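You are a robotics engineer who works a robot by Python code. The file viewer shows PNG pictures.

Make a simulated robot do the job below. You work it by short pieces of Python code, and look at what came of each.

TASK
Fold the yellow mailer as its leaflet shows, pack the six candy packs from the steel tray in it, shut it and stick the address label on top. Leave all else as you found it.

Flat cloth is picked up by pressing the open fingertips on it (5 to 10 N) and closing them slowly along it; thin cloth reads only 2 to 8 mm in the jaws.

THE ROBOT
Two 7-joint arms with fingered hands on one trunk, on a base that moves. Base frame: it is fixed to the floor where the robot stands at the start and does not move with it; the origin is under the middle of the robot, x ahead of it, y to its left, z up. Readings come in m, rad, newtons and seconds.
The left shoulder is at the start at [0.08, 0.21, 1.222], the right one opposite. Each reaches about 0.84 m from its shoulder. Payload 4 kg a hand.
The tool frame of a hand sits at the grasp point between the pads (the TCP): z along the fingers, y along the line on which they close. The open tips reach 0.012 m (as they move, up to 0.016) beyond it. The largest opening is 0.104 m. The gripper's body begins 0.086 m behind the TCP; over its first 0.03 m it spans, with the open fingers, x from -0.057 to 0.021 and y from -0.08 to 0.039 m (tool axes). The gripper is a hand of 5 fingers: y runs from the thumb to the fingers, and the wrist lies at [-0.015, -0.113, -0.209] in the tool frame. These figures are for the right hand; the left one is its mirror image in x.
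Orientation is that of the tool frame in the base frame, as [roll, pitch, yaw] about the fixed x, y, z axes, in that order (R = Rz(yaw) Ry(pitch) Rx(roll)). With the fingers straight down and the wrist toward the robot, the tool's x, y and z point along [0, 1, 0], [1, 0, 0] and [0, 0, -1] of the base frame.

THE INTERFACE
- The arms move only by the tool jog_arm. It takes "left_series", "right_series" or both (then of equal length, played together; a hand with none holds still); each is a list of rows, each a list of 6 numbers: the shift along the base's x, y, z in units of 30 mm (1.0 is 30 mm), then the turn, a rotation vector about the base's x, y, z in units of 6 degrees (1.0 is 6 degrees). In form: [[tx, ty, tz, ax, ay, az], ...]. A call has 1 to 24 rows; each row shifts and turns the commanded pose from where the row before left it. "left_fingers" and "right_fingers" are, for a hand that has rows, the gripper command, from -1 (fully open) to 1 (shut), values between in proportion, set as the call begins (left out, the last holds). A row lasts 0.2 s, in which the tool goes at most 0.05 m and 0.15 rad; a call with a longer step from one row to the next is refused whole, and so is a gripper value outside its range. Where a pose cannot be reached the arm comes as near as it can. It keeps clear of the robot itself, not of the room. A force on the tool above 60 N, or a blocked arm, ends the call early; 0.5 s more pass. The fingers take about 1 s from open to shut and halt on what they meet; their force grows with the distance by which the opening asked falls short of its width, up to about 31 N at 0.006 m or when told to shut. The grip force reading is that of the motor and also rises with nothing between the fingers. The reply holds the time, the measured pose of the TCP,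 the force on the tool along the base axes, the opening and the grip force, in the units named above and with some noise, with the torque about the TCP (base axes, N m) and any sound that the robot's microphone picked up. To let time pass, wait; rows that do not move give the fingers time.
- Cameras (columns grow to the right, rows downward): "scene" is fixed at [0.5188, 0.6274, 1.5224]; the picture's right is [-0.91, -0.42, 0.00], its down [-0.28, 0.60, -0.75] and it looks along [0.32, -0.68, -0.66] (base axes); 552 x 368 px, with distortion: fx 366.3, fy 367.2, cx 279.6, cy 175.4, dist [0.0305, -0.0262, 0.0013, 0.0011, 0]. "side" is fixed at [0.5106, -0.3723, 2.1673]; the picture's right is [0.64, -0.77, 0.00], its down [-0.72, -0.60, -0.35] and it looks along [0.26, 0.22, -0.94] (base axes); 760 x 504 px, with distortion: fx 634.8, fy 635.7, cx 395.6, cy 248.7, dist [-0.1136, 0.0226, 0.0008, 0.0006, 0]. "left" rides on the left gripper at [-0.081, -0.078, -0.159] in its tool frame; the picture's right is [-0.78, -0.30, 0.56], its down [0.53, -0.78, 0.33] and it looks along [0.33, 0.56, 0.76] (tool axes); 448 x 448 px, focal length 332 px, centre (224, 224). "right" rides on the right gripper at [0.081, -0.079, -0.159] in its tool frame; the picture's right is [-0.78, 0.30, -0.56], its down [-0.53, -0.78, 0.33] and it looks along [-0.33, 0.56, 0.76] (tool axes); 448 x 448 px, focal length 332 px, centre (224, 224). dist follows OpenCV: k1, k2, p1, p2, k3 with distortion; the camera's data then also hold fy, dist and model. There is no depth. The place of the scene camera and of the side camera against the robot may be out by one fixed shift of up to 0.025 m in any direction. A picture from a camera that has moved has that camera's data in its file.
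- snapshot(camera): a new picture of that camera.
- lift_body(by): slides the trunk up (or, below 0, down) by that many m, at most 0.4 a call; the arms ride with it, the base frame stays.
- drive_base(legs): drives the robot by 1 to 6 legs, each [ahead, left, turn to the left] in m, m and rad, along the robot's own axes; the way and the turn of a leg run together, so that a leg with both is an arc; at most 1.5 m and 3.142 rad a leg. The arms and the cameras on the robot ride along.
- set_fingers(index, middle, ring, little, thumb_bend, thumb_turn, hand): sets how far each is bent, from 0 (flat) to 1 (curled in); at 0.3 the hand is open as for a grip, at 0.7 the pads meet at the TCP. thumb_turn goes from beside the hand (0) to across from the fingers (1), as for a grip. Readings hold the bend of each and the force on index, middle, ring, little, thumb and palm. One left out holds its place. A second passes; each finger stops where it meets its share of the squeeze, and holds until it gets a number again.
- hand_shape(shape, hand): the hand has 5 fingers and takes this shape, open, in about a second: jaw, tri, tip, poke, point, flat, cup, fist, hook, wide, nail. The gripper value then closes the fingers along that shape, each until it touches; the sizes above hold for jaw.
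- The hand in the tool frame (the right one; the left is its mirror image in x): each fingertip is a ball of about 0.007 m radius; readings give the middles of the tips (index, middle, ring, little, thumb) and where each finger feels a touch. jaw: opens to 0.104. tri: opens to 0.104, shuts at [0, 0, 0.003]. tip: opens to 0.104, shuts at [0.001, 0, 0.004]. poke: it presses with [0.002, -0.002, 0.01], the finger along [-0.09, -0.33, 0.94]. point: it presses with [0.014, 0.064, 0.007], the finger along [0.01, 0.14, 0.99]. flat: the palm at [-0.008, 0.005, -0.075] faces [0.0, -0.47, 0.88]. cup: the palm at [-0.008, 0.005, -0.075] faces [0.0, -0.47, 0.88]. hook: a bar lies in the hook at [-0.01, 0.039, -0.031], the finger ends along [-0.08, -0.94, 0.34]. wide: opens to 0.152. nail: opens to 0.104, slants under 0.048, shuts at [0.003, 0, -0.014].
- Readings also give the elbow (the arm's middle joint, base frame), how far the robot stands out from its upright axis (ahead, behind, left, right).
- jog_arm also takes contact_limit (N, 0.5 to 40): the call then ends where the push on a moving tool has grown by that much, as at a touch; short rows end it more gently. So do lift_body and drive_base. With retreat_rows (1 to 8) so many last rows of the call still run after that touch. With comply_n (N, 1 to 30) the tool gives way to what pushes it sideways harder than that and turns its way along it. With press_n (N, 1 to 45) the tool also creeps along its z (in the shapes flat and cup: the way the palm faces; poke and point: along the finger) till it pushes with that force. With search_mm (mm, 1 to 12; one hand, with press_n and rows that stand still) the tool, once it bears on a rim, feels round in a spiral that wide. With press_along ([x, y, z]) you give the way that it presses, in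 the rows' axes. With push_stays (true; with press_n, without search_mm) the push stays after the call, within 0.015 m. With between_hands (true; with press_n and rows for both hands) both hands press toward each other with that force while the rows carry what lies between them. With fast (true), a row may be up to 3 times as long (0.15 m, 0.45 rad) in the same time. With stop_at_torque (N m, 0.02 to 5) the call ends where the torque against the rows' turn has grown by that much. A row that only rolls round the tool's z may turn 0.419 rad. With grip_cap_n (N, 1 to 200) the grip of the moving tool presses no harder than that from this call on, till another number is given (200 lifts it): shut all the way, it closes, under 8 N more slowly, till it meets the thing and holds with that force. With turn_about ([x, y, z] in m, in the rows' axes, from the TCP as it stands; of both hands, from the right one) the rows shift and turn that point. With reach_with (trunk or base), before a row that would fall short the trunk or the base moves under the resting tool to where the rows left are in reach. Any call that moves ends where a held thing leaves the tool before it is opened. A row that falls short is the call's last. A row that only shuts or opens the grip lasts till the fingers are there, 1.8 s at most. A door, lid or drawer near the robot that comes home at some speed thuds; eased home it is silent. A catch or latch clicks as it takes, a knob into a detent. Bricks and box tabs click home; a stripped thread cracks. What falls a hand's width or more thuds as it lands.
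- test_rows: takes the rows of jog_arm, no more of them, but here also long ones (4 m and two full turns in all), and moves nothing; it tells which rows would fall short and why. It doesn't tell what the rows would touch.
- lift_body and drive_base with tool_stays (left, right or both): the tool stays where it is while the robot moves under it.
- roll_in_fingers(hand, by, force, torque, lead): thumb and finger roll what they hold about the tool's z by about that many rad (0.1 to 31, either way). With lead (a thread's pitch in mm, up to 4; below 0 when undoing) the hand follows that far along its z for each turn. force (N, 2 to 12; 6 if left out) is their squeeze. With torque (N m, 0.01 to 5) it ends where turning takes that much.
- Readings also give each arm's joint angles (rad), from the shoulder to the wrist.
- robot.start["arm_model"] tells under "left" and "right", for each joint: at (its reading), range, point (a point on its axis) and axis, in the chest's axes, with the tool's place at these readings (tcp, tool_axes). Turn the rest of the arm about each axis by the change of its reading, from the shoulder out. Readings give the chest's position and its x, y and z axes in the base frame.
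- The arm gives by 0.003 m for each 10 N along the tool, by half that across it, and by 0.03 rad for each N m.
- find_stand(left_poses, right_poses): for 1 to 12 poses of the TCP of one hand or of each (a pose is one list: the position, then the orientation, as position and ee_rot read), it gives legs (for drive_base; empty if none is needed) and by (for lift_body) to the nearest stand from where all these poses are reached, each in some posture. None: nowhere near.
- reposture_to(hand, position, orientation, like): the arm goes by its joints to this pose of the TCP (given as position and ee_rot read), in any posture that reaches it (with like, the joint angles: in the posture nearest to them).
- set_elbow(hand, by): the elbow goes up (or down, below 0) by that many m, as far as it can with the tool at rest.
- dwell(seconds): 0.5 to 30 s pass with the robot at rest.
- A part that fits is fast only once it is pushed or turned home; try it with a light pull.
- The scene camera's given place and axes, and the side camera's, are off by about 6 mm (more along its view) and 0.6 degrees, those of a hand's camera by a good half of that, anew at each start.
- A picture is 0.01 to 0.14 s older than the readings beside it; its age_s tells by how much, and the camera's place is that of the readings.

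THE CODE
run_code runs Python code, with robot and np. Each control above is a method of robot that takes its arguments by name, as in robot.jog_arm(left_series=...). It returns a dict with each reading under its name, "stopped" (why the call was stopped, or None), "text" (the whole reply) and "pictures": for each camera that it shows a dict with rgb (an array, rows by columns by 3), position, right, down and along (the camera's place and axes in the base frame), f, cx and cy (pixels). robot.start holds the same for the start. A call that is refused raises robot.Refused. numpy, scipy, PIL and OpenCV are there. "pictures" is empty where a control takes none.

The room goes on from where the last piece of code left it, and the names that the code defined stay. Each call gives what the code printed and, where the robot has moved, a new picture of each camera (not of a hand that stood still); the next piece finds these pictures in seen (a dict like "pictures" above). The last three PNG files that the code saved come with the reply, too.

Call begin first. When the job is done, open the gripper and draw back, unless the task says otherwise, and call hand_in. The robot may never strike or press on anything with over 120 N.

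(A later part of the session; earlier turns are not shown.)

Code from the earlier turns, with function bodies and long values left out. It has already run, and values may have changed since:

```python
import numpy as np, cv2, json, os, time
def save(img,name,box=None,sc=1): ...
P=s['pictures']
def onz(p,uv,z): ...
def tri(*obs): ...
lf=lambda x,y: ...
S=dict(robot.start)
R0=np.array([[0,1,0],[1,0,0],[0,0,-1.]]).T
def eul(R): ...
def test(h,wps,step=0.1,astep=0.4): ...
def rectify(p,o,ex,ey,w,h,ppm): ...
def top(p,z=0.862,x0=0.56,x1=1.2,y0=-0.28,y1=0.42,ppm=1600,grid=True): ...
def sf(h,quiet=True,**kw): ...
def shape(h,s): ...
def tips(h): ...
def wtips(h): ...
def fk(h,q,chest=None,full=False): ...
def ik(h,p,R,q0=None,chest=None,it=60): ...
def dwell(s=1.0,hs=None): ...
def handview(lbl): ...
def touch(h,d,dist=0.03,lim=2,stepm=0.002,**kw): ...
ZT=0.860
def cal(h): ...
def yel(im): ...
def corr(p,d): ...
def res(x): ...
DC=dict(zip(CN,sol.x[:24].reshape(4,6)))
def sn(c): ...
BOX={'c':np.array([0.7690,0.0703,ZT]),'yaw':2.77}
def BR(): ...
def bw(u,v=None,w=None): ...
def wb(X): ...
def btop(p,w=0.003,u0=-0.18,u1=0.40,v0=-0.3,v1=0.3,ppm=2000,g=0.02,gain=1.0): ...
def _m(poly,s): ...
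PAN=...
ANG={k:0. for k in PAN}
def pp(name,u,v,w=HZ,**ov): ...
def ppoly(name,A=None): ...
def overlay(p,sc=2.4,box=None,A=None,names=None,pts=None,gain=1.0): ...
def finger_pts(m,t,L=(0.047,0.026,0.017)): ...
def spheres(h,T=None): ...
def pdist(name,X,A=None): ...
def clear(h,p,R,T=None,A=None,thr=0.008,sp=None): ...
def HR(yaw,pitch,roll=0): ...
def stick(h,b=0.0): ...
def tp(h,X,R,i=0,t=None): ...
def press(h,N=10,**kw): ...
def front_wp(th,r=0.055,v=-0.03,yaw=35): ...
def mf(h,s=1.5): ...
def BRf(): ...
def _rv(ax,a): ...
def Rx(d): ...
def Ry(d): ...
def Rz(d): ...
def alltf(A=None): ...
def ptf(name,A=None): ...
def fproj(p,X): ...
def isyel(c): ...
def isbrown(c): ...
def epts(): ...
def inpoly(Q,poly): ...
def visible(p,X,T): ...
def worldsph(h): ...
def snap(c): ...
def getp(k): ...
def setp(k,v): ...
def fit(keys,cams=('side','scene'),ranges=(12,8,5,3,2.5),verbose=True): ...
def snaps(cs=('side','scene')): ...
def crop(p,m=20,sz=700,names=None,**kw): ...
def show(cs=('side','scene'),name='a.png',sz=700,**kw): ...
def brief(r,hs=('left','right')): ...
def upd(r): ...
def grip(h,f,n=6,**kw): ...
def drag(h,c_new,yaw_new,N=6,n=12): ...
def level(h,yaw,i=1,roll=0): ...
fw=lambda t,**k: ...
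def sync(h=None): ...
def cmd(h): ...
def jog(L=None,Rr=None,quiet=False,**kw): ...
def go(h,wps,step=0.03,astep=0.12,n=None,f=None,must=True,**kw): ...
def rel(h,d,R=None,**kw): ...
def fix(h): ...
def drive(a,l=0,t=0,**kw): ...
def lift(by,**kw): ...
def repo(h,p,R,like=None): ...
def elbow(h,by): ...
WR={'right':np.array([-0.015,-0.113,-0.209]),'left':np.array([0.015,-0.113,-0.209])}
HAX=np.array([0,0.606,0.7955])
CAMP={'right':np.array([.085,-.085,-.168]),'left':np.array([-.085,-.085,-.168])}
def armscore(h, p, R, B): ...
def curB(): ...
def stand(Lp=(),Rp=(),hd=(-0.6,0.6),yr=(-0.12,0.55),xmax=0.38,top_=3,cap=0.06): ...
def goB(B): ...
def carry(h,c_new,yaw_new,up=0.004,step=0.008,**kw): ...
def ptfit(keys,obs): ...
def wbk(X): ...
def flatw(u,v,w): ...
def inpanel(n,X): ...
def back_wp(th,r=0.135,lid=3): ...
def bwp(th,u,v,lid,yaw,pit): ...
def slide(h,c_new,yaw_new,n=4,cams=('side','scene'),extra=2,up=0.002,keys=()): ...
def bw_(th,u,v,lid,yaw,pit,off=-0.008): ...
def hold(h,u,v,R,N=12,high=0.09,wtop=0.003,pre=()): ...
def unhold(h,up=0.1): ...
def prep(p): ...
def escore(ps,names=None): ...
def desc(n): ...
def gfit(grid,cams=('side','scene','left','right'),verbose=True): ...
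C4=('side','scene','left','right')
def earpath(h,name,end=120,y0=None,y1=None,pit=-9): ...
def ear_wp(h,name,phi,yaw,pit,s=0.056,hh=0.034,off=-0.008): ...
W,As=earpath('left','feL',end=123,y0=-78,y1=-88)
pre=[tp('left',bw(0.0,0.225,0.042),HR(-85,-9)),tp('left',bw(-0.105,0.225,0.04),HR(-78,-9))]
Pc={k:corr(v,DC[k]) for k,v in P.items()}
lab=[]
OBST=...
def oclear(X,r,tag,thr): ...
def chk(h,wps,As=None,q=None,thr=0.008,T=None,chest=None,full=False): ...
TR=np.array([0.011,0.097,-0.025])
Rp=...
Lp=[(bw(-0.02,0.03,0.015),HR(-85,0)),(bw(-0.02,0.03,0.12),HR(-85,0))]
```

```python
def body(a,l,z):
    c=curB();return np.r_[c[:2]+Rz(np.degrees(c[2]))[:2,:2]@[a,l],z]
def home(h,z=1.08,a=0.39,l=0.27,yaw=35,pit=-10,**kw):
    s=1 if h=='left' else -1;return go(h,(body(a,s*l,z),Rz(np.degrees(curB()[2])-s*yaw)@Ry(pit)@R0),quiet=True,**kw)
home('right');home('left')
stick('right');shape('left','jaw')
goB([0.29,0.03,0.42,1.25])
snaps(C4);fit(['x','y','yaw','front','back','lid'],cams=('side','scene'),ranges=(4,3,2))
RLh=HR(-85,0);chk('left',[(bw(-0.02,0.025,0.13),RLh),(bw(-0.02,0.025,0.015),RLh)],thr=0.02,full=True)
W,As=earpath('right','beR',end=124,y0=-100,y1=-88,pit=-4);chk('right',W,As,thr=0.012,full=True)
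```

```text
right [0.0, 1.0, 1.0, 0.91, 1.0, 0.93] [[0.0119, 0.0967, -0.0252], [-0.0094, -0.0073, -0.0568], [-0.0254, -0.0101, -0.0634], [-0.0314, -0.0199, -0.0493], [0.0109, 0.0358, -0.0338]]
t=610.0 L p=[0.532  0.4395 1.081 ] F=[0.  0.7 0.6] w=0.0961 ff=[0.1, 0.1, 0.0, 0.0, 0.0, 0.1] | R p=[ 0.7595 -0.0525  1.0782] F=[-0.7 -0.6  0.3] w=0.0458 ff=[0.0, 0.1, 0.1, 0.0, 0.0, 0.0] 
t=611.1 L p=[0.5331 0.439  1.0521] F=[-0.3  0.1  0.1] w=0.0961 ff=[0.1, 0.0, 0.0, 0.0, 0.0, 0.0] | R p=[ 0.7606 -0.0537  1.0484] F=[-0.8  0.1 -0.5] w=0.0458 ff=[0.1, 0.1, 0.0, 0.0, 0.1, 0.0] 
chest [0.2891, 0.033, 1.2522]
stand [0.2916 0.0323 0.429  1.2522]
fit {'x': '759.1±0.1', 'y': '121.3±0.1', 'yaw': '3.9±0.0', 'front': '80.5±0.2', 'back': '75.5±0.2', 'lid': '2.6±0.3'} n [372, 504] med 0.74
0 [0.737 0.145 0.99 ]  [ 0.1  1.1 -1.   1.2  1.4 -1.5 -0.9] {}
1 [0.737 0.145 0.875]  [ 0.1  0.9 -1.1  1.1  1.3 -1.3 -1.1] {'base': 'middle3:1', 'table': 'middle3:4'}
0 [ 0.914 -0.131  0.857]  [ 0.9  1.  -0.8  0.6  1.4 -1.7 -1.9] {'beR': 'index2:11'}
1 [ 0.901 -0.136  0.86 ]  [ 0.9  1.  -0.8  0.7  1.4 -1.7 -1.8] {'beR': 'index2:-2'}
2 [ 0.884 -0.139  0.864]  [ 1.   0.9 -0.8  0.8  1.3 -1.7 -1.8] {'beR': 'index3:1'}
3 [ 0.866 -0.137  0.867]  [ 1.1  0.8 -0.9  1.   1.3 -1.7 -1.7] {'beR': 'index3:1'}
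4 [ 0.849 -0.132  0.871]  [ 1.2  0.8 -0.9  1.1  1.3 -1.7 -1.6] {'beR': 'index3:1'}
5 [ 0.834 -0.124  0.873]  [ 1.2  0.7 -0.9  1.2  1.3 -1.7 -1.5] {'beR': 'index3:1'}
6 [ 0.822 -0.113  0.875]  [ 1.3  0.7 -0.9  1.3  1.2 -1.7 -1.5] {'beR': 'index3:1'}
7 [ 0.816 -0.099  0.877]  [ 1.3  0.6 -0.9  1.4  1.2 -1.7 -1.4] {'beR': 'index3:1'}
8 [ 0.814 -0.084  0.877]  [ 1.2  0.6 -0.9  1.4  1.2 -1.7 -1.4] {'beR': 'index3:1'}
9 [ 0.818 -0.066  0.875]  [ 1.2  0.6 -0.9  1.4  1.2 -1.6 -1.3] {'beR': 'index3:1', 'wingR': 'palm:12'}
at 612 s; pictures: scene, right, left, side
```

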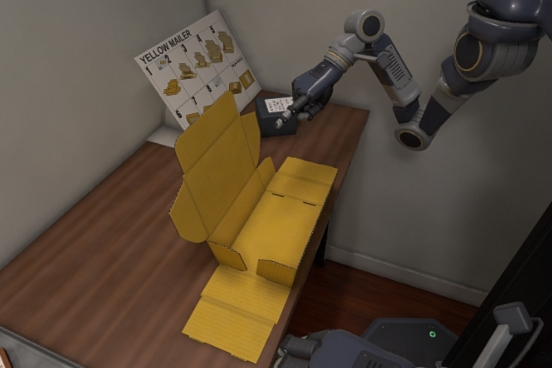

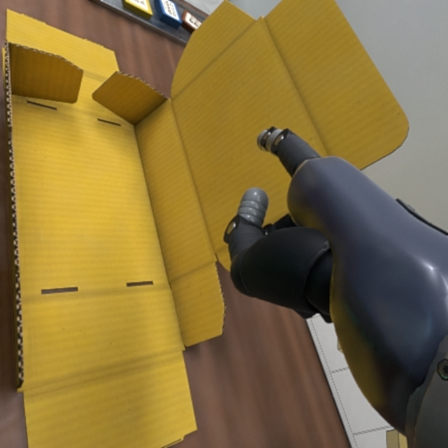

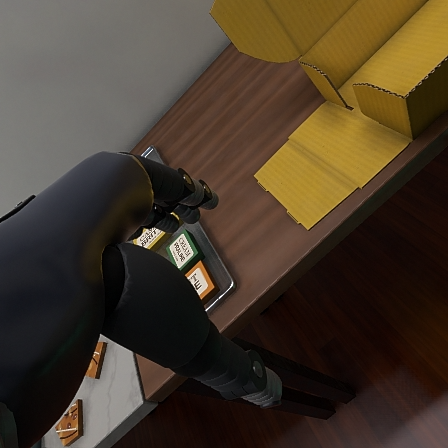

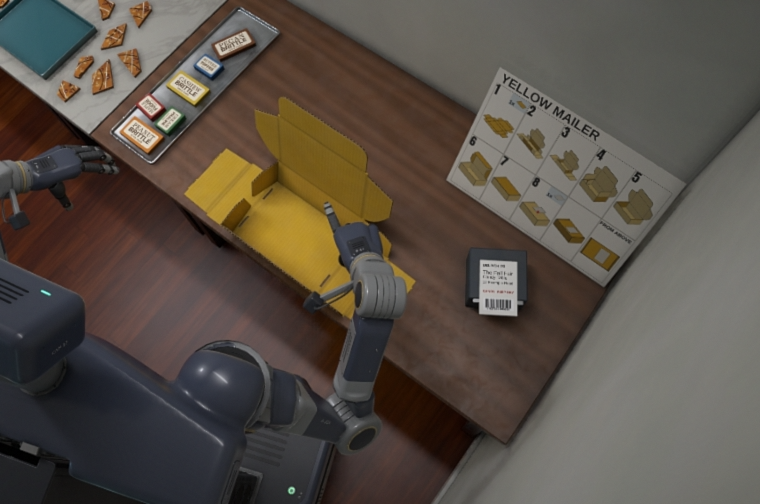

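```python
pre=[tp('right',bw(0.0,-0.21,0.17),HR(80,-4)),tp('right',bw(0.06,-0.225,0.10),HR(90,0)),tp('right',bw(0.125,-0.222,0.06),HR(97,0))]
chk('right',pre,thr=0.015);test('right',pre+W)
go('right',pre[:2],step=0.02);print(S['right_elbow'])
hold('left',-0.022,0.025,RLh,N=14,high=0.13)
go('right',[pre[2],W[0]],step=0.01);print(S['right_elbow']);fix('right')
go('right',W[1:],step=0.005,astep=0.04);dwell(0.5,['right','left'])
snaps(C4);gfit({'beR':np.arange(104,135,4),'back':np.arange(70,84,3)},cams=('left','right','scene'));fit(['back','beR'],cams=C4,ranges=(3,2))
go('right',[W[8],W[7],W[6],W[5]],step=0.006,astep=0.04,quiet=True);rel('right',BR()@[-0.02,-0.04,0.01],quiet=True);dwell(1)
snaps(C4);gfit({'beR':np.arange(70,110,4),'back':np.arange(70,84,3)},cams=('left','right','scene'));fit(['x','y','yaw','front','beR','back'],cams=C4,ranges=(3,2));show(('scene','left','right'),sz=500)
```

```text
0 [ 0.775 -0.184  0.998]  q4 1.6 q6 -2.0 {}
1 [ 0.853 -0.195  0.935]  q4 1.2 q6 -1.9 {}
2 [ 0.929 -0.184  0.895]  q4 0.6 q6 -1.7 {'printer': 'ring2:8'}
every row is in reach
right fingertips at the last pose, as now bent (base frame): [[0.802, 0.028, 0.907], [0.826, -0.076, 0.932], [0.842, -0.079, 0.938], [0.853, -0.078, 0.942], [0.805, -0.032, 0.912]]
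t=618.2 R p=[ 0.8532 -0.1954  0.9358] F=[0.2 0.2 0.4] w=0.0458 ff=[0.1, 0.1, 0.0, 0.0, 0.1, 0.0] 
[0.5816, -0.3288, 1.0709]
t=629.5 L p=[0.7359 0.1454 0.8723] F=[-0.9  1.6  9.8] w=0.1012 ff=[0.1, 12.1, 0.0, 0.1, 1.3, 0.0] 
t=630.0 L p=[0.7359 0.1454 0.8726] F=[-2.2  2.6 13.6] w=0.1018 ff=[0.1, 12.6, 0.0, 0.0, 1.4, 0.0] 
t=633.8 R p=[ 0.9135 -0.1303  0.8591] F=[ 0.8  0.3 -0.9] w=0.0458 ff=[0.0, 0.0, 0.1, 0.1, 0.1, 0.0] 
[0.6583, -0.2673, 1.0891]
t=643.6 R p=[ 0.8185 -0.0675  0.8737] F=[ 0.5  0.5 -0.3] w=0.0428 ff=[0.6, 0.0, 0.1, 0.0, 0.0, 0.1] 
t=644.1 R p=[ 0.8183 -0.0677  0.8738] F=[-0.6 -0.2 -0.2] w=0.0500 ff=[0.8, 0.1, 0.1, 0.0, 0.1, 0.0] | L p=[0.7355 0.1455 0.8731] F=[-1.7  2.9 13.2] w=0.0909 ff=[0.1, 11.7, 0.1, 0.0, 1.9, 0.1] 
gfit ['beR', 'back'] [(105, [128.0, 73.0]), (101, [132.0, 73.0]), (97, [124.0, 73.0]), (94, [124.0, 70.0])]
fit {'back': '72.1±0.0', 'beR': '126.7±0.6'} n [378, 337, 149, 130] med 0.64
gfit ['beR', 'back'] [(135, [90.0, 73.0]), (124, [94.0, 73.0]), (121, [86.0, 73.0]), (112, [98.0, 73.0])]
fit {'x': '759.2±0.1', 'y': '121.2±0.1', 'yaw': '3.9±0.0', 'front': '80.2±0.1', 'beR': '89.1±0.3', 'back': '72.5±0.1'} n [421, 360, 149, 166] med 0.66
at 651 s; pictures: scene, right, left, side, a.png
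```

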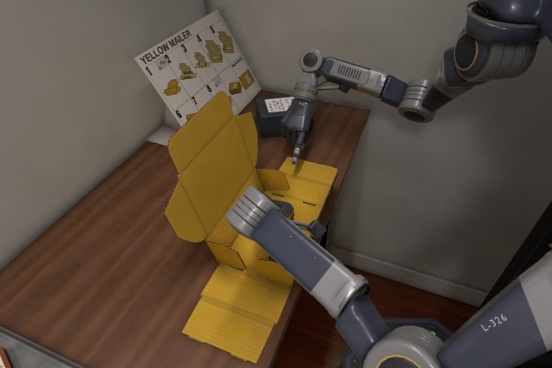

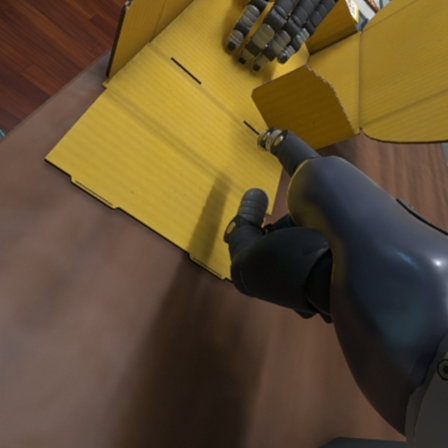

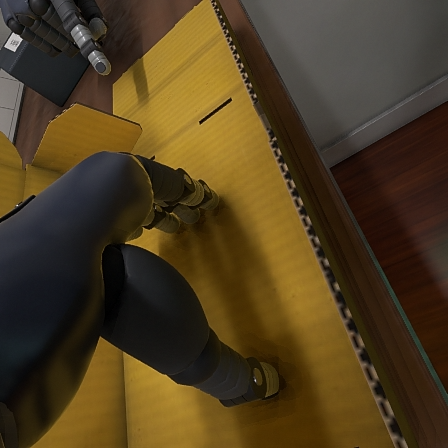

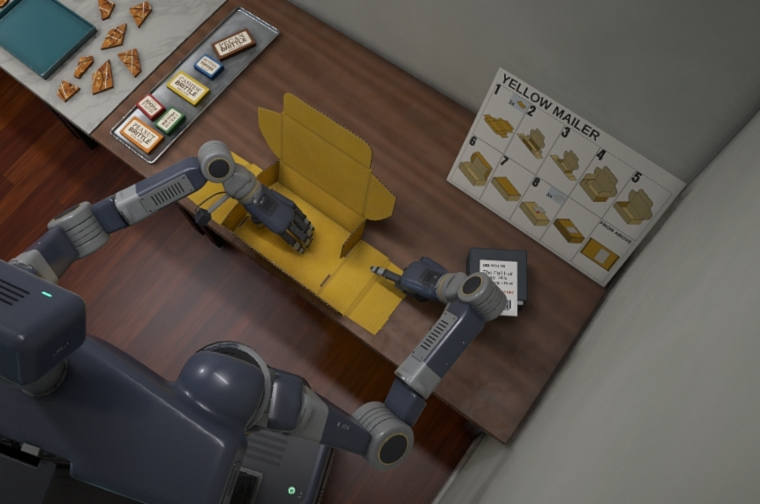

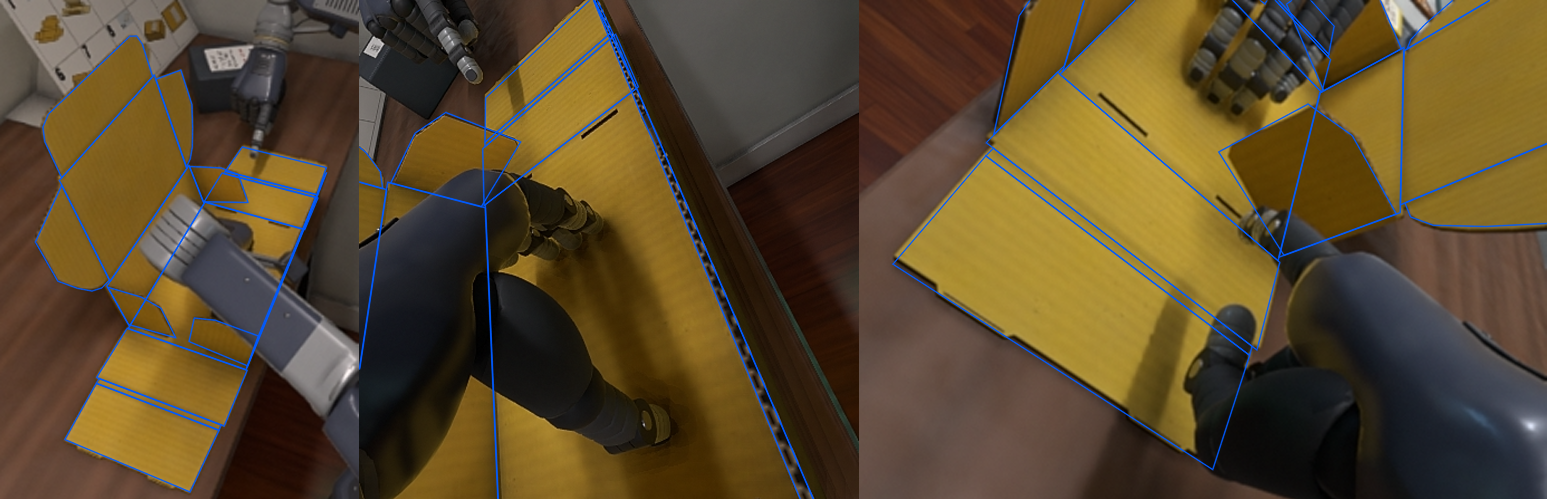

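```python
W,As=earpath('right','feR',end=121,y0=-78,y1=-88)
pre=[tp('right',bw(0.0,-0.225,0.045),HR(85,-9)),tp('right',bw(-0.112,-0.225,0.04),HR(78,-9))]
chk('right',pre+W,[{},{}]+As,thr=0.008);r=test('right',pre+W)
if 'every row' in r['text']:
    go('right',pre+[W[0]],step=0.015);fix('right');print(S['right_elbow'])
    go('right',W[1:],step=0.005,astep=0.04);dwell(0.5,['right'])
    go('right',[W[8],W[7],W[6],W[5]],step=0.006,astep=0.04,quiet=True);rel('right',BR()@[0.02,-0.04,0.02],quiet=True);dwell(1)
    snaps(C4);gfit({'feR':np.arange(70,110,4),'front':np.arange(74,90,3)},cams=('left','right','scene'));fit(['x','y','yaw','front','feR','beR','back','lid'],cams=C4,ranges=(3,2));show(('scene','left','right'),sz=500)
```

```text
0 [ 0.785 -0.195  0.865]  q4 1.3 q6 -1.7 {}
1 [ 0.662 -0.203  0.86 ] ERR0.035 q4 1.6 q6 -2.0 {}
2 [ 0.663 -0.149  0.851] ERR0.024 q4 1.7 q6 -2.0 {}
3 [ 0.677 -0.152  0.854] ERR0.013 q4 1.7 q6 -2.0 {'feR': 'index2:1'}
4 [ 0.694 -0.151  0.856]  q4 1.7 q6 -2.0 {'feR': 'index3:1'}
5 [ 0.711 -0.147  0.859]  q4 1.7 q6 -1.9 {'feR': 'index3:1'}
6 [ 0.727 -0.139  0.861]  q4 1.6 q6 -1.9 {'feR': 'index3:1'}
7 [ 0.74  -0.128  0.863]  q4 1.6 q6 -1.9 {'feR': 'index3:1'}
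8 [ 0.75  -0.114  0.864]  q4 1.6 q6 -1.8 {'feR': 'index3:1'}
9 [ 0.754 -0.1    0.865]  q4 1.6 q6 -1.8 {'feR': 'index3:1'}
10 [ 0.753 -0.085  0.865]  q4 1.6 q6 -1.8 {'feR': 'index3:1'}
11 [ 0.749 -0.07   0.864]  q4 1.6 q6 -1.8 {'feR': 'index3:1'}
every row is in reach
right fingertips at the last pose, as now bent (base frame): [[0.732, 0.02, 0.904], [0.756, -0.085, 0.92], [0.772, -0.089, 0.925], [0.783, -0.088, 0.929], [0.735, -0.04, 0.904]]
t=657.2 R p=[ 0.6637 -0.1495  0.8483] F=[-0.2 -0.3 -0.1] w=0.0456 ff=[0.0, 0.0, 0.0, 0.1, 0.0, 0.0] 
[0.4822, -0.4253, 1.25]
t=666.2 R p=[ 0.7475 -0.0692  0.8652] F=[ 0.3 -0.5 -0.7] w=0.0490 ff=[0.5, 0.0, 0.0, 0.0, 0.1, 0.1] 
t=666.8 R p=[ 0.7488 -0.0685  0.8645] F=[ 0.7 -0.9  0.1] w=0.0429 ff=[0.9, 0.0, 0.1, 0.0, 0.0, 0.0] 
gfit ['feR', 'front'] [(51, [90.0, 80.0]), (47, [94.0, 80.0]), (45, [86.0, 83.0]), (42, [82.0, 80.0])]
fit {'x': '758.7±0.1', 'y': '121.1±0.1', 'yaw': '3.9±0.0', 'front': '80.6±0.1', 'feR': '84.3±0.4', 'beR': '88.9±0.3', 'back': '72.2±0.2', 'lid': '2.7±0.3'} n [415, 357, 137, 161] med 0.71
at 673 s; pictures: scene, right, side, a.png
```

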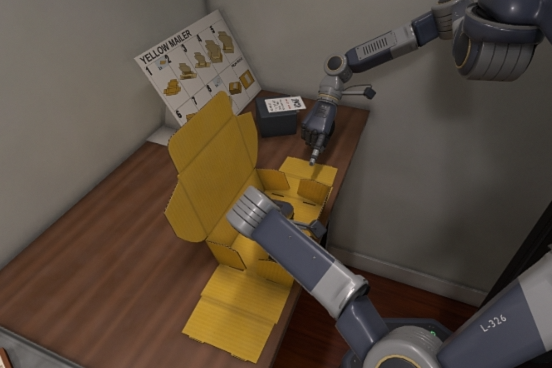

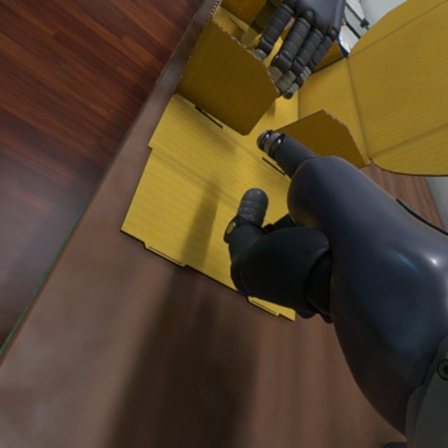

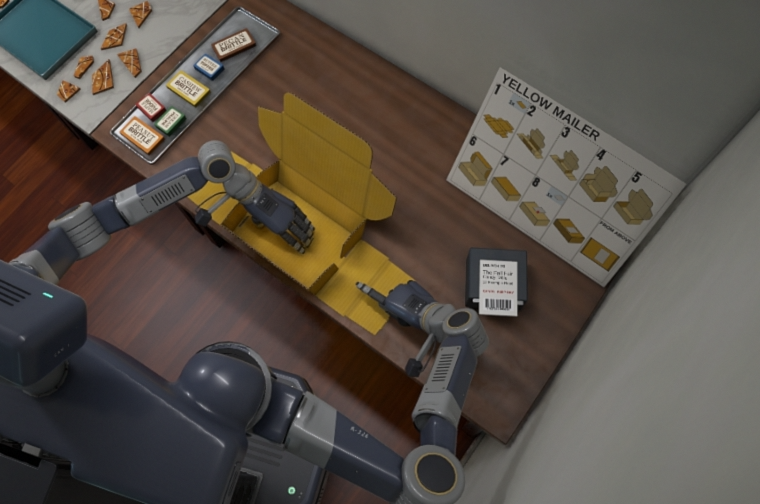

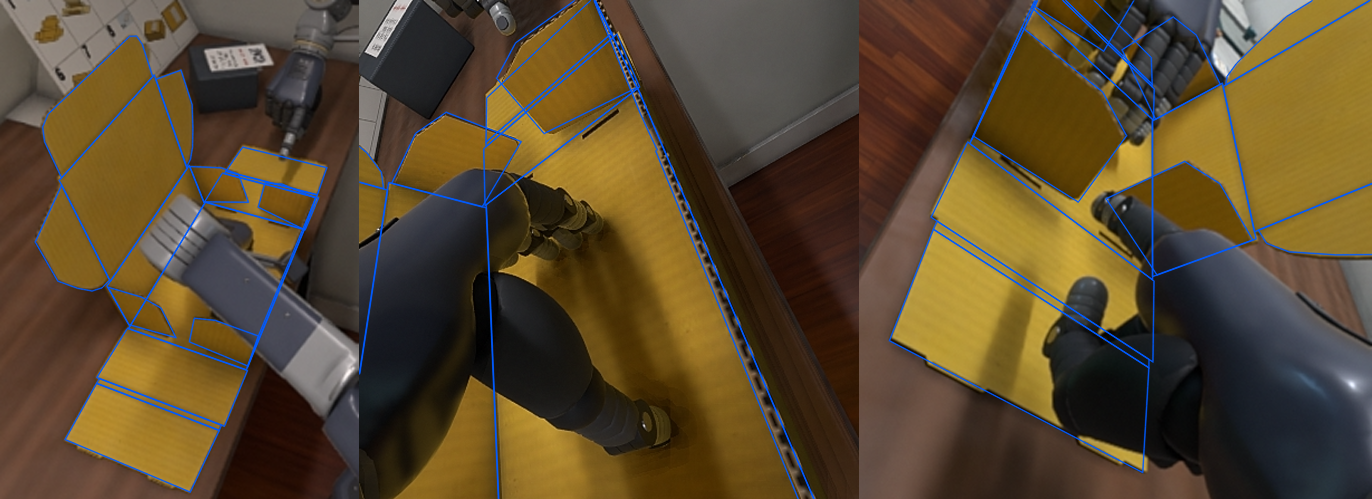

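```python
import inspect
def armscore(h,p,R,B):
    s=1 if h=='left' else -1;c,sn_=np.cos(B[:,2]),np.sin(B[:,2])
    Sh=np.c_[B[:,0]+0.08*c-s*0.21*sn_,B[:,1]+0.08*sn_+s*0.21*c,B[:,3]]
    W=p+R@WR[h];a=R@HAX;cam=p+R@CAMP[h];d=W-Sh;D=np.linalg.norm(d,axis=1);e=d/D[:,None]
    m0=np.minimum(0.595-D,(D-0.2)*0.7);rad=np.sqrt(np.maximum(0.09-D*D/4,0))
    n1=np.array([0,0,-1.])-e*(-e[:,2:3]);n1/=np.linalg.norm(n1,axis=1)[:,None]+1e-9;n2=np.cross(e,n1)*(-s)
    best=np.full(len(B),-1.);bp=np.zeros(len(B))
    for ps in np.radians(np.arange(-45,136,15)):
        E=Sh+d/2+rad[:,None]*(np.cos(ps)*n1-np.sin(ps)*n2);f=(W-E)/0.3;u=(E-Sh)/0.3
        q6=np.arccos(np.clip(f@a,-1,1));q2=np.arccos(np.clip(-u[:,2],-1,1))
        m=np.minimum(m0,np.minimum((2.0-q6)*0.15,(2.16-q2)*0.15))
        for t in (0,.5,1):
            X=E+(W-E)*t;m=np.minimum(m,np.hypot(X[:,0]-B[:,0],X[:,1]-B[:,1])-0.19)
        m=np.minimum(m,np.hypot(cam[0]-B[:,0],cam[1]-B[:,1])-0.18)
        m=np.minimum(m,np.where(E[:,0]>0.58,E[:,2]-0.93,1));m=np.minimum(m,E[:,1]+0.44)
        tt=np.clip(((cam-W)*(-f)).sum(1),0,0.3);m=np.minimum(m,np.linalg.norm(cam-W+f*tt[:,None],axis=1)-0.065+0.02)
        m=np.minimum(m,0.07)-0.012*max(ps-0.5,0)
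        bp=np.where(m>best,np.degrees(ps),bp);best=np.maximum(best,m)
    return best,bp
go('right',tp('right',bw(-0.02,-0.2,0.18),HR(70,-15)),quiet=True);print(S['right_elbow'])
rel('left',(0,0,0.012),step=0.004,quiet=True,must=False);sync('left');dwell(0.5);print(wb(wtips('left')))
def HRr(yaw,pitch,lean): return BR()@Ry(lean)@Rz(yaw)@Ry(pitch)@R0
for lean in (0,8,15):
    R=HRr(-87,0,lean);p=bw(-0.066,0.02,0.021);C,r,tag=spheres('left');X=p+C@R.T;d=pdist('front',X)-r
    print(lean,[(tag[i],round(d[i]*1000,1)) for i in np.argsort(d)[:6]],clear('left',p,R))
```

```text
[0.4785, -0.2551, 0.9825]
[[-0.0227 -0.034   0.0162]
 [-0.0057 -0.0325  0.0146]
 [ 0.0111 -0.0316  0.0177]
 [ 0.0261 -0.0272  0.0381]
 [-0.027   0.0852  0.018 ]]
0 [('index3', np.float64(3.3)), ('index3', np.float64(3.4)), ('index2', np.float64(3.4)), ('index3', np.float64(3.4)), ('thumb3', np.float64(3.5)), ('thumb2', np.float64(3.5))] {'base': ('middle3', 7), 'front': ('index3', 3)}
8 [('index3', np.float64(3.1)), ('thumb3', np.float64(3.9)), ('index3', np.float64(4.2)), ('thumb3', np.float64(5.1)), ('index2', np.float64(5.4)), ('index3', np.float64(5.4))] {'base': ('middle3', 5), 'front': ('index3', 3), 'table': ('middle3', 8)}
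15 [('index3', np.float64(2.9)), ('thumb3', np.float64(3.9)), ('index3', np.float64(5.0)), ('thumb3', np.float64(6.3)), ('index2', np.float64(7.1)), ('index3', np.float64(7.1))] {'base': ('ring3', 2), 'front': ('index3', 3), 'table': ('ring3', 5)}
at 680 s; pictures: scene, right, left, side
```

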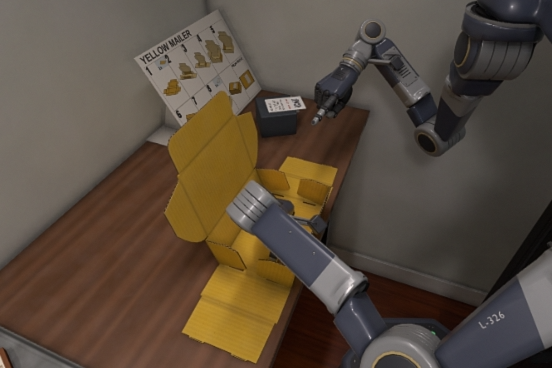

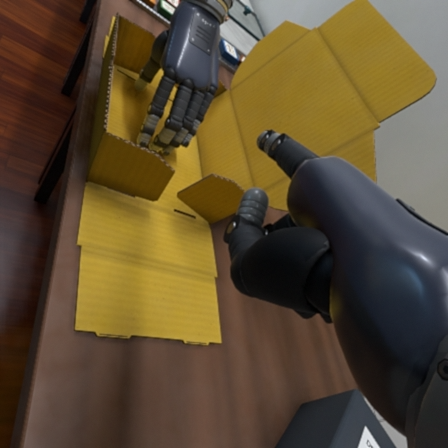

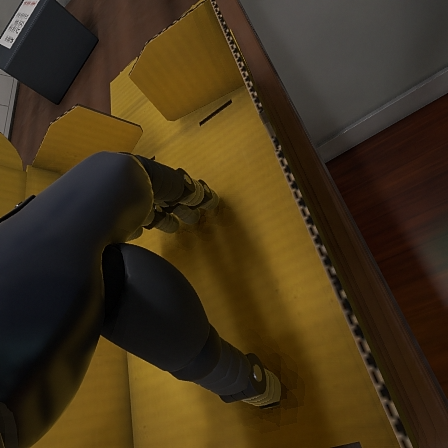

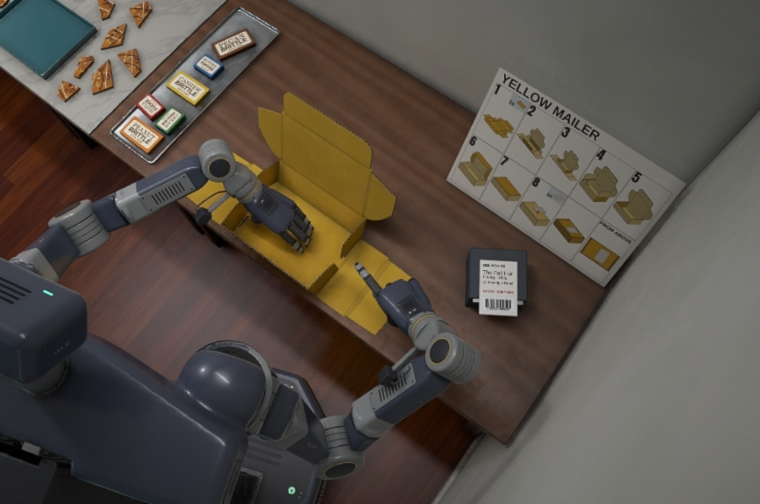

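```python
R=HRr(-87,0,6)
go('left',[(bw(-0.05,0.02,0.022),R)],step=0.008,quiet=True);fix('left')
go('left',[(bw(-0.069-0.05,0.02,0.022),R)],step=0.004);dwell(0.5)
go('left',[(bw(-0.05,0.02,0.03),HR(-85,0))],step=0.008,quiet=True)
BOX['c']=bw(-0.05,0,0);snaps(C4);fit(['x','y','yaw'],cams=('side','scene','right'),ranges=(14,10,6,4,3));fit(['x','y','yaw','front','back','lid','feR','beR','feL','beL'],cams=C4,ranges=(3,2));show(('side','scene','right'),sz=500)
def edge_u(v):
    X=bw(0,v,0);return (0.6675-0.068*(X[1]-0.07))-X[0]
print([round(edge_u(v),3) for v in (-0.25,0,0.25)])
def side_wp(h,sd_,th,s,u,yaw,pit,off=-0.008):
    sg=1 if sd_=='L' else -1
    return tp(h,pp('side'+sd_,u,sg*s,off,**{'side'+sd_:th}),HR(-sg*yaw,pit))
SEQ=[(-14,.19,-.11,25,-25),(-14,.19,-.061,25,-25),(0,.188,-.061,25,-25),(15,.186,-.058,30,-27),(30,.184,-.05,42,-27),(45,.184,-.035,55,-25),(60,.184,-.02,68,-22),(75,.184,-.008,78,-20),(88,.184,0,85,-18)]
W=[side_wp('right','R',*s) for s in SEQ];chk('right',W,[{'sideR':max(0,s[0])} for s in SEQ],thr=0.008,full=True)
B=stand([(bw(0,0.025,0.015),HR(-85,0))],[W[0],W[2],W[5],W[8]],hd=(-0.15,0.45),yr=(0.03,0.3),xmax=0.3)
```

```text
t=688.7 L p=[0.6397 0.1344 0.8838] F=[ 0.4  0.3 -0.6] w=0.0959 ff=[0.4, 0.1, 0.1, 0.0, 0.3, 0.0] 
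fit {'x': '711.0±0.1', 'y': '118.4±0.1', 'yaw': '4.6±0.0'} n [379, 291, 275] med 0.99
fit {'x': '711.5±0.1', 'y': '118.5±0.1', 'yaw': '4.5±0.0', 'front': '81.4±0.1', 'back': '73.0±0.2', 'lid': '3.2±0.3', 'feR': '84.3±0.4', 'beR': '89.7±0.3', 'feL': '88.1±0.5', 'beL': '81.8±0.6'} n [389, 290, 129, 283] med 0.67
[np.float64(-0.05), np.float64(-0.047), np.float64(-0.045)]
0 [ 0.556 -0.123  0.774]  [ 1.9 -0.6  0.2  1.7  1.  -1.9 -2.2] {}
1 [ 0.604 -0.119  0.774]  [ 1.9 -0.6  0.1  1.8  1.  -1.7 -2.1] {'sideR': 'index2:6', 'spR': 'index2:6', 'inR': 'index2:8', 'table': 'index3:5'}
2 [ 0.605 -0.122  0.79 ]  [ 1.9 -0.6  0.1  1.8  1.  -1.8 -2.1] {'sideR': 'index2:-8', 'spR': 'index2:-7', 'inR': 'index2:-2', 'table': 'index3:5'}
3 [ 0.614 -0.123  0.805]  [ 1.8 -0.5  0.   1.8  1.  -1.8 -2.1] {'sideR': 'index2:-5', 'spR': 'index2:-6', 'inR': 'index2:-5', 'table': 'index3:5'}
4 [ 0.633 -0.127  0.82 ]  [ 1.8 -0.4 -0.1  1.8  1.  -1.9 -2. ] {'sideR': 'index2:-1', 'spR': 'index2:-1', 'inR': 'index2:-1'}
5 [ 0.661 -0.128  0.837]  [ 1.7 -0.2 -0.3  1.8  1.  -2.  -1.8] {'sideR': 'index3:1', 'spR': 'index3:3', 'inR': 'index2:4'}
6 [ 0.691 -0.124  0.852]  [ 1.6 -0.  -0.4  1.7  1.  -2.  -1.7] {'sideR': 'index3:1', 'spR': 'index3:5'}
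7 [ 0.716 -0.112  0.864]  [ 1.5  0.1 -0.5  1.6  1.1 -2.  -1.6] {'sideR': 'index3:1', 'spR': 'index3:7'}
8 [ 0.733 -0.099  0.871]  [ 1.4  0.2 -0.6  1.6  1.1 -2.  -1.6] {'feR': 'index3:6', 'sideR': 'index3:1', 'spR': 'index3:7'}
[0.3  0.11 0.3  1.31] m=0.042 ['0.06/75', '0.05/105', '0.05/90', '0.05/105', '0.04/135']
[0.3  0.11 0.3  1.36] m=0.043 ['0.06/60', '0.05/105', '0.05/90', '0.05/105', '0.04/120']
[0.3  0.11 0.3  1.41] m=0.043 ['0.06/60', '0.05/105', '0.05/90', '0.05/105', '0.04/120']
[0.29 0.03 0.43 1.25] m=-0.010 ['0.05/90', '-0.01/15', '0.01/105', '0.05/90', '0.04/135']
at 692 s; pictures: scene, left, side, a.png
```

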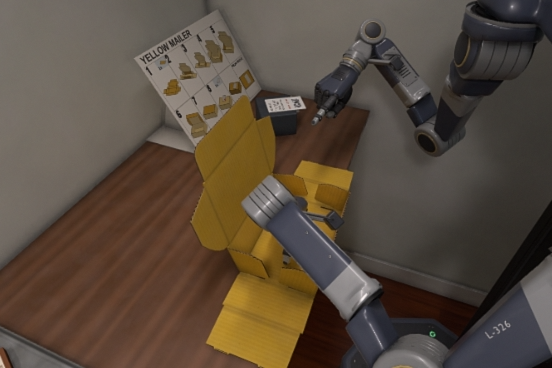

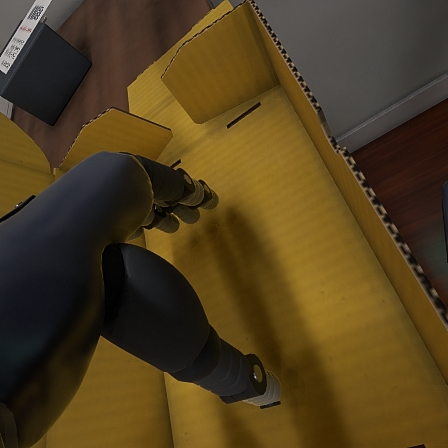

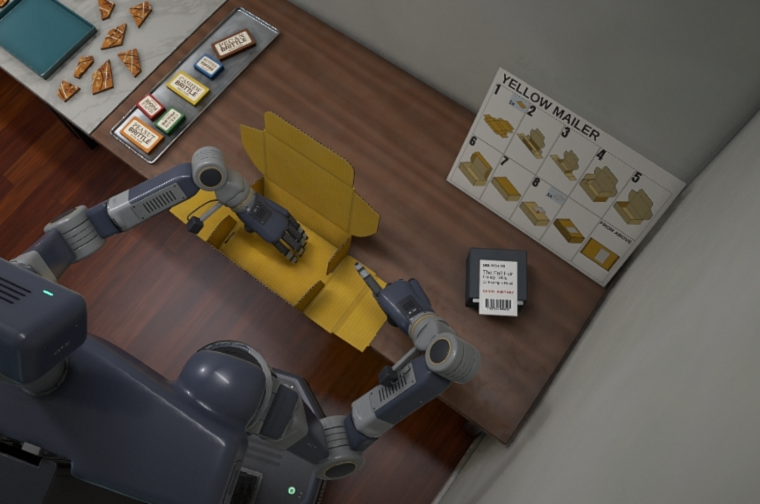

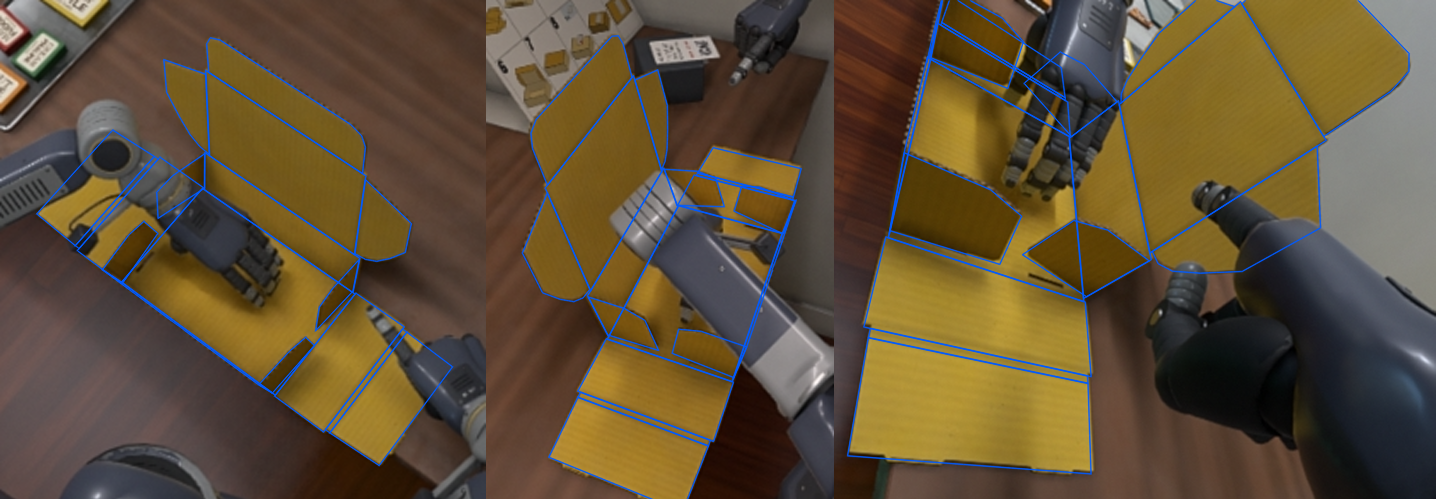

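```python
SEQ=[(-16,.19,-.11,20,-28),(-16,.19,-.062,20,-28),(0,.188,-.062,20,-28),(15,.186,-.06,25,-28),(30,.184,-.052,35,-27),(45,.184,-.04,48,-25),(60,.184,-.025,58,-22),(75,.184,-.012,65,-20),(88,.184,-.005,70,-18)]
W=[side_wp('right','R',*s) for s in SEQ]
go('left',(bw(-0.01,0.03,0.16),HR(-75,0)),step=0.015,quiet=True);shape('left','wide')
B=stand([(bw(0,0.01,0.0),HR(-85,0))],[W[0],W[2],W[5],W[8]],hd=(-0.15,0.3),yr=(0.07,0.3),xmax=0.22)
```

```text
[0.21 0.07 0.15 1.31] m=0.048 ['0.05/75', '0.05/60', '0.06/45', '0.06/75', '0.05/105']
[0.21 0.07 0.15 1.36] m=0.048 ['0.05/60', '0.05/60', '0.06/45', '0.06/75', '0.05/105']
[0.21 0.07 0.   1.31] m=0.048 ['0.05/75', '0.06/45', '0.07/30', '0.06/60', '0.05/105']
[0.29 0.03 0.43 1.25] m=-0.020 ['0.05/90', '-0.02/15', '0.00/0', '0.05/90', '0.05/75']
at 697 s; pictures: scene, left, side
```

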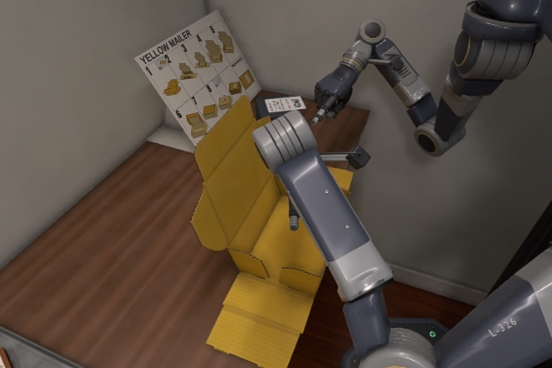

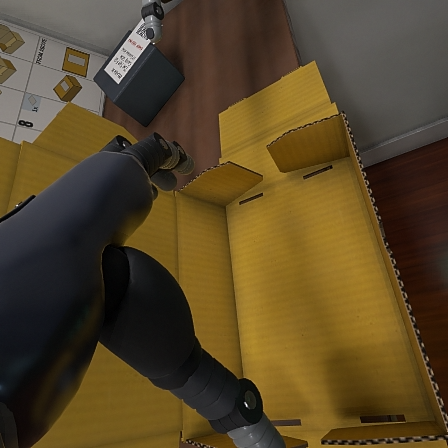

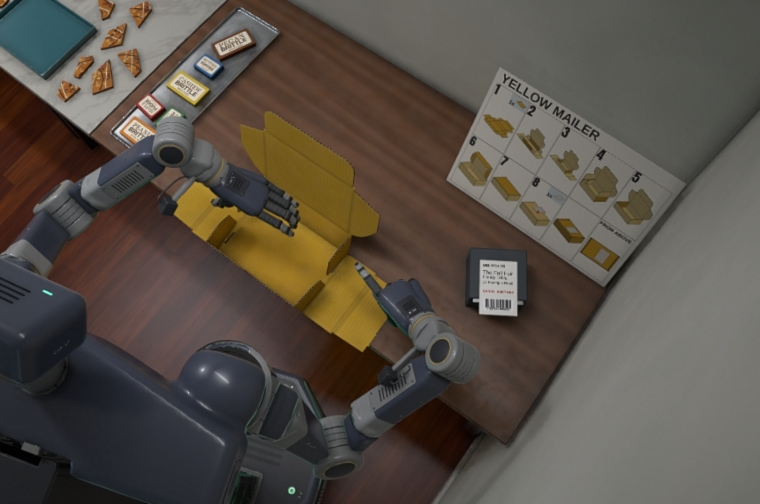

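```python
goB([0.21,0.11,0.07,1.32])
pre=[(W[0][0]+BR()@[-0.03,0,0.14],W[0][1]),(W[0][0]+BR()@[-0.01,0,0.0],W[0][1])]
test('right',pre+W);chk('right',pre,thr=0.02)
RLh=HR(-86,-0.5);chk('left',[(bw(0,0.004,-0.003),RLh)],thr=0.02)
go('right',pre[:1],quiet=True)
hold('left',-0.002,0.004,RLh,N=18,high=0.14)
go('right',[pre[1],W[0]],step=0.015);fix('right');print(S['right_elbow'])
go('right',W[1:2],step=0.006);dwell(0.5,['right'])
go('right',W[2:6],step=0.005,astep=0.04);dwell(0.5,['right','left'])
ANG['sideR']=45;snaps(C4);gfit({'sideR':np.arange(30,56,3)},cams=C4);fit(['x','y','yaw','sideR','inR'],cams=C4,ranges=(5,3,2));show(('side','scene','right'),sz=500)
```

```text
t=698.6 L p=[0.7012 0.1475 1.0884] F=[-1.   0.8  0.7] w=0.1519 ff=[0.0, 0.0, 0.0, 0.0, 0.0, 0.1] | R p=[ 0.7398 -0.1649  1.0615] F=[0.2 0.1 0.3] w=0.0459 ff=[0.1, 0.0, 0.1, 0.1, 0.0, 0.0] 
chest [0.2912, 0.0314, 1.3196]
t=701.3 L p=[0.6317 0.0703 1.09  ] F=[ 0.3  0.6 -0.7] w=0.1519 ff=[0.0, 0.0, 0.1, 0.0, 0.0, 0.0] | R p=[ 0.5597 -0.2364  1.0611] F=[0.  0.7 0. ] w=0.0459 ff=[0.1, 0.1, 0.0, 0.0, 0.0, 0.1] 
stand [0.2059 0.1099 0.06   1.3208]
every row is in reach
right fingertips at the last pose, as now bent (base frame): [[0.715, -0.013, 0.925], [0.707, -0.123, 0.925], [0.721, -0.132, 0.929], [0.731, -0.135, 0.934], [0.7, -0.072, 0.916]]
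0 [ 0.525 -0.118  0.908]  q4 1.9 q6 -1.8 {}
1 [ 0.545 -0.116  0.768]  q4 1.4 q6 -1.5 {}
0 [0.711 0.122 0.857]  q4 1.0 q6 -1.1 {'base': 'middle3:1', 'table': 'middle3:4'}
t=713.8 L p=[0.7115 0.1194 0.8539] F=[-1.4  1.5  9.7] w=0.1520 ff=[0.4, 8.0, 0.0, 0.0, 6.9, 0.0] 
t=714.3 L p=[0.7116 0.1193 0.8538] F=[-2.7  2.4 16. ] w=0.1520 ff=[0.4, 9.5, 0.1, 0.1, 8.7, 0.0] 
t=717.7 R p=[ 0.5538 -0.1152  0.7707] F=[ 0.2 -0.3 -0.8] w=0.0459 ff=[0.1, 0.0, 0.0, 0.0, 0.0, 0.1] 
[0.2829, 0.031, 1.0475]
t=721.0 R p=[ 0.6007 -0.1107  0.7674] F=[-0.2  0.5 -0.7] w=0.0459 ff=[0.1, 0.1, 0.0, 0.0, 0.0, 0.0] 
t=721.5 R p=[ 0.6005 -0.1107  0.7675] F=[ 0.2 -0.   0.3] w=0.0459 ff=[0.1, 0.0, 0.0, 0.1, 0.0, 0.0] 
t=725.8 R p=[ 0.6467 -0.1225  0.8378] F=[-0.1 -1.  -0.8] w=0.0433 ff=[0.7, 0.1, 0.1, 0.0, 0.0, 0.0] 
t=726.3 R p=[ 0.6492 -0.1241  0.8374] F=[ 0.5 -1.1 -0.8] w=0.0439 ff=[1.9, 0.1, 0.1, 0.0, 0.0, 0.0] | L p=[0.7114 0.1186 0.8541] F=[-3.4  2.1 18.8] w=0.1520 ff=[0.1, 10.5, 0.0, 0.1, 8.3, 0.0] 
gfit ['sideR'] [(108, [45.0]), (81, [42.0]), (73, [48.0]), (61, [51.0])]
fit {'x': '711.6±0.1', 'y': '118.2±0.1', 'yaw': '4.5±0.0', 'sideR': '46.1±0.3', 'inR': '-2.0±0.7'} n [389, 332, 78, 109] med 0.73
at 726 s; pictures: scene, right, left, side
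```

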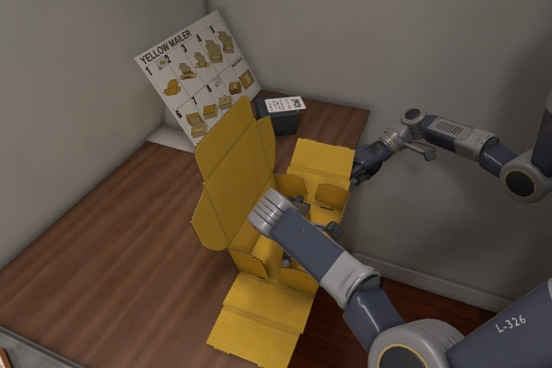

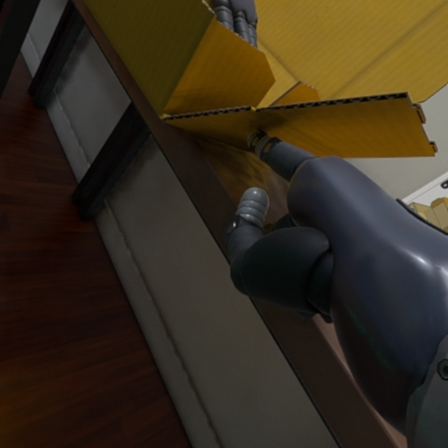

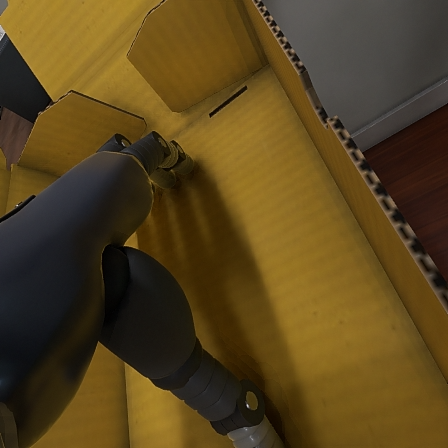

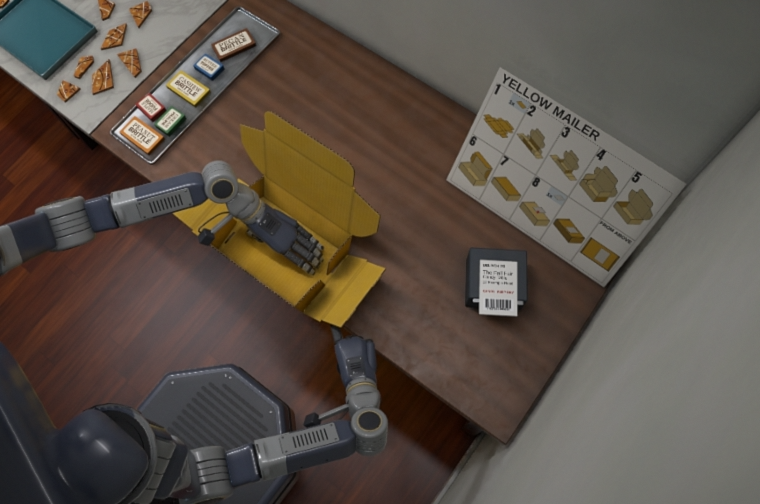

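```python
def crop(p,m=20,sz=700,names=None,focus=None,**kw):
    X=np.vstack([ppoly(n) for n in (focus or names or PAN)]);X=X[(X-p['position'])@p['along']>0.03];H,W_=p['rgb'].shape[:2]
    b=[0,0,W_,H]
    if len(X) and p.get('name') in('side','scene'):
        uv=fproj(p,X);b=[int(max(0,uv[:,0].min()-m)),int(max(0,uv[:,1].min()-m)),int(min(W_,uv[:,0].max()+m)),int(min(H,uv[:,1].max()+m))]
    im=overlay(p,sz/max(b[3]-b[1],(b[2]-b[0])/1.25),b,names=names,**kw)[:sz];out=np.zeros((sz,im.shape[1],3),np.uint8);out[:im.shape[0]]=im;return out
go('right',W[6:],step=0.004,astep=0.04);dwell(0.5,['right','left'])
ANG['sideR']=87;ANG['inR']=0;snaps(C4);gfit({'sideR':np.arange(78,96,2)},cams=C4);fit(['x','y','yaw','sideR','inR','feR','beR','front','back'],cams=C4,ranges=(3,2));show(('scene','left','right'),sz=500)
go('right',[W[7],W[6],side_wp('right','R',45,.184,-.03,52,-25)],step=0.006,astep=0.04,quiet=True);rel('right',BR()@[-0.05,-0.04,0.0],quiet=True);dwell(0.5)
snaps(C4);gfit({'sideR':np.arange(44,70,2)},cams=C4);fit(['x','y','yaw','sideR','inR','feR','beR','front','back'],cams=C4,ranges=(3,2));show(('scene','left','right'),'b.png',sz=500)
```

```text
t=730.8 R p=[ 0.7038 -0.0982  0.8733] F=[-3.9 -1.9  6.4] w=0.0485 ff=[11.2, 0.1, 0.1, 0.1, 0.0, 0.0] 
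t=731.4 R p=[ 0.7069 -0.0985  0.8747] F=[ 1.8 -1.8  7.5] w=0.0473 ff=[9.4, 0.0, 0.1, 0.0, 0.0, 0.0] | L p=[0.7117 0.1187 0.8541] F=[-3.3  2.4 18.7] w=0.1520 ff=[0.0, 10.8, 0.0, 0.1, 8.2, 0.0] 
gfit ['sideR'] [(112, [88.0]), (102, [90.0]), (95, [86.0]), (84, [84.0])]
fit {'x': '711.4±0.1', 'y': '118.5±0.2', 'yaw': '4.5±0.0', 'sideR': '88.7±0.3', 'inR': '-1.3±0.7', 'feR': '86.3±0.7', 'beR': '90.1±0.5', 'front': '81.8±0.2', 'back': '72.9±0.1'} n [355, 351, 104, 117] med 0.65
gfit ['sideR'] [(119, [52.0]), (102, [50.0]), (85, [54.0]), (68, [58.0])]
fit {'x': '711.5±0.1', 'y': '118.4±0.1', 'yaw': '4.5±0.0', 'sideR': '51.5±0.3', 'inR': '-0.9±0.7', 'feR': '83.9±0.4', 'beR': '89.0±0.3', 'front': '81.8±0.2', 'back': '72.9±0.1'} n [405, 327, 103, 96] med 0.67
at 736 s; pictures: scene, right, side, a.png, b.png
```

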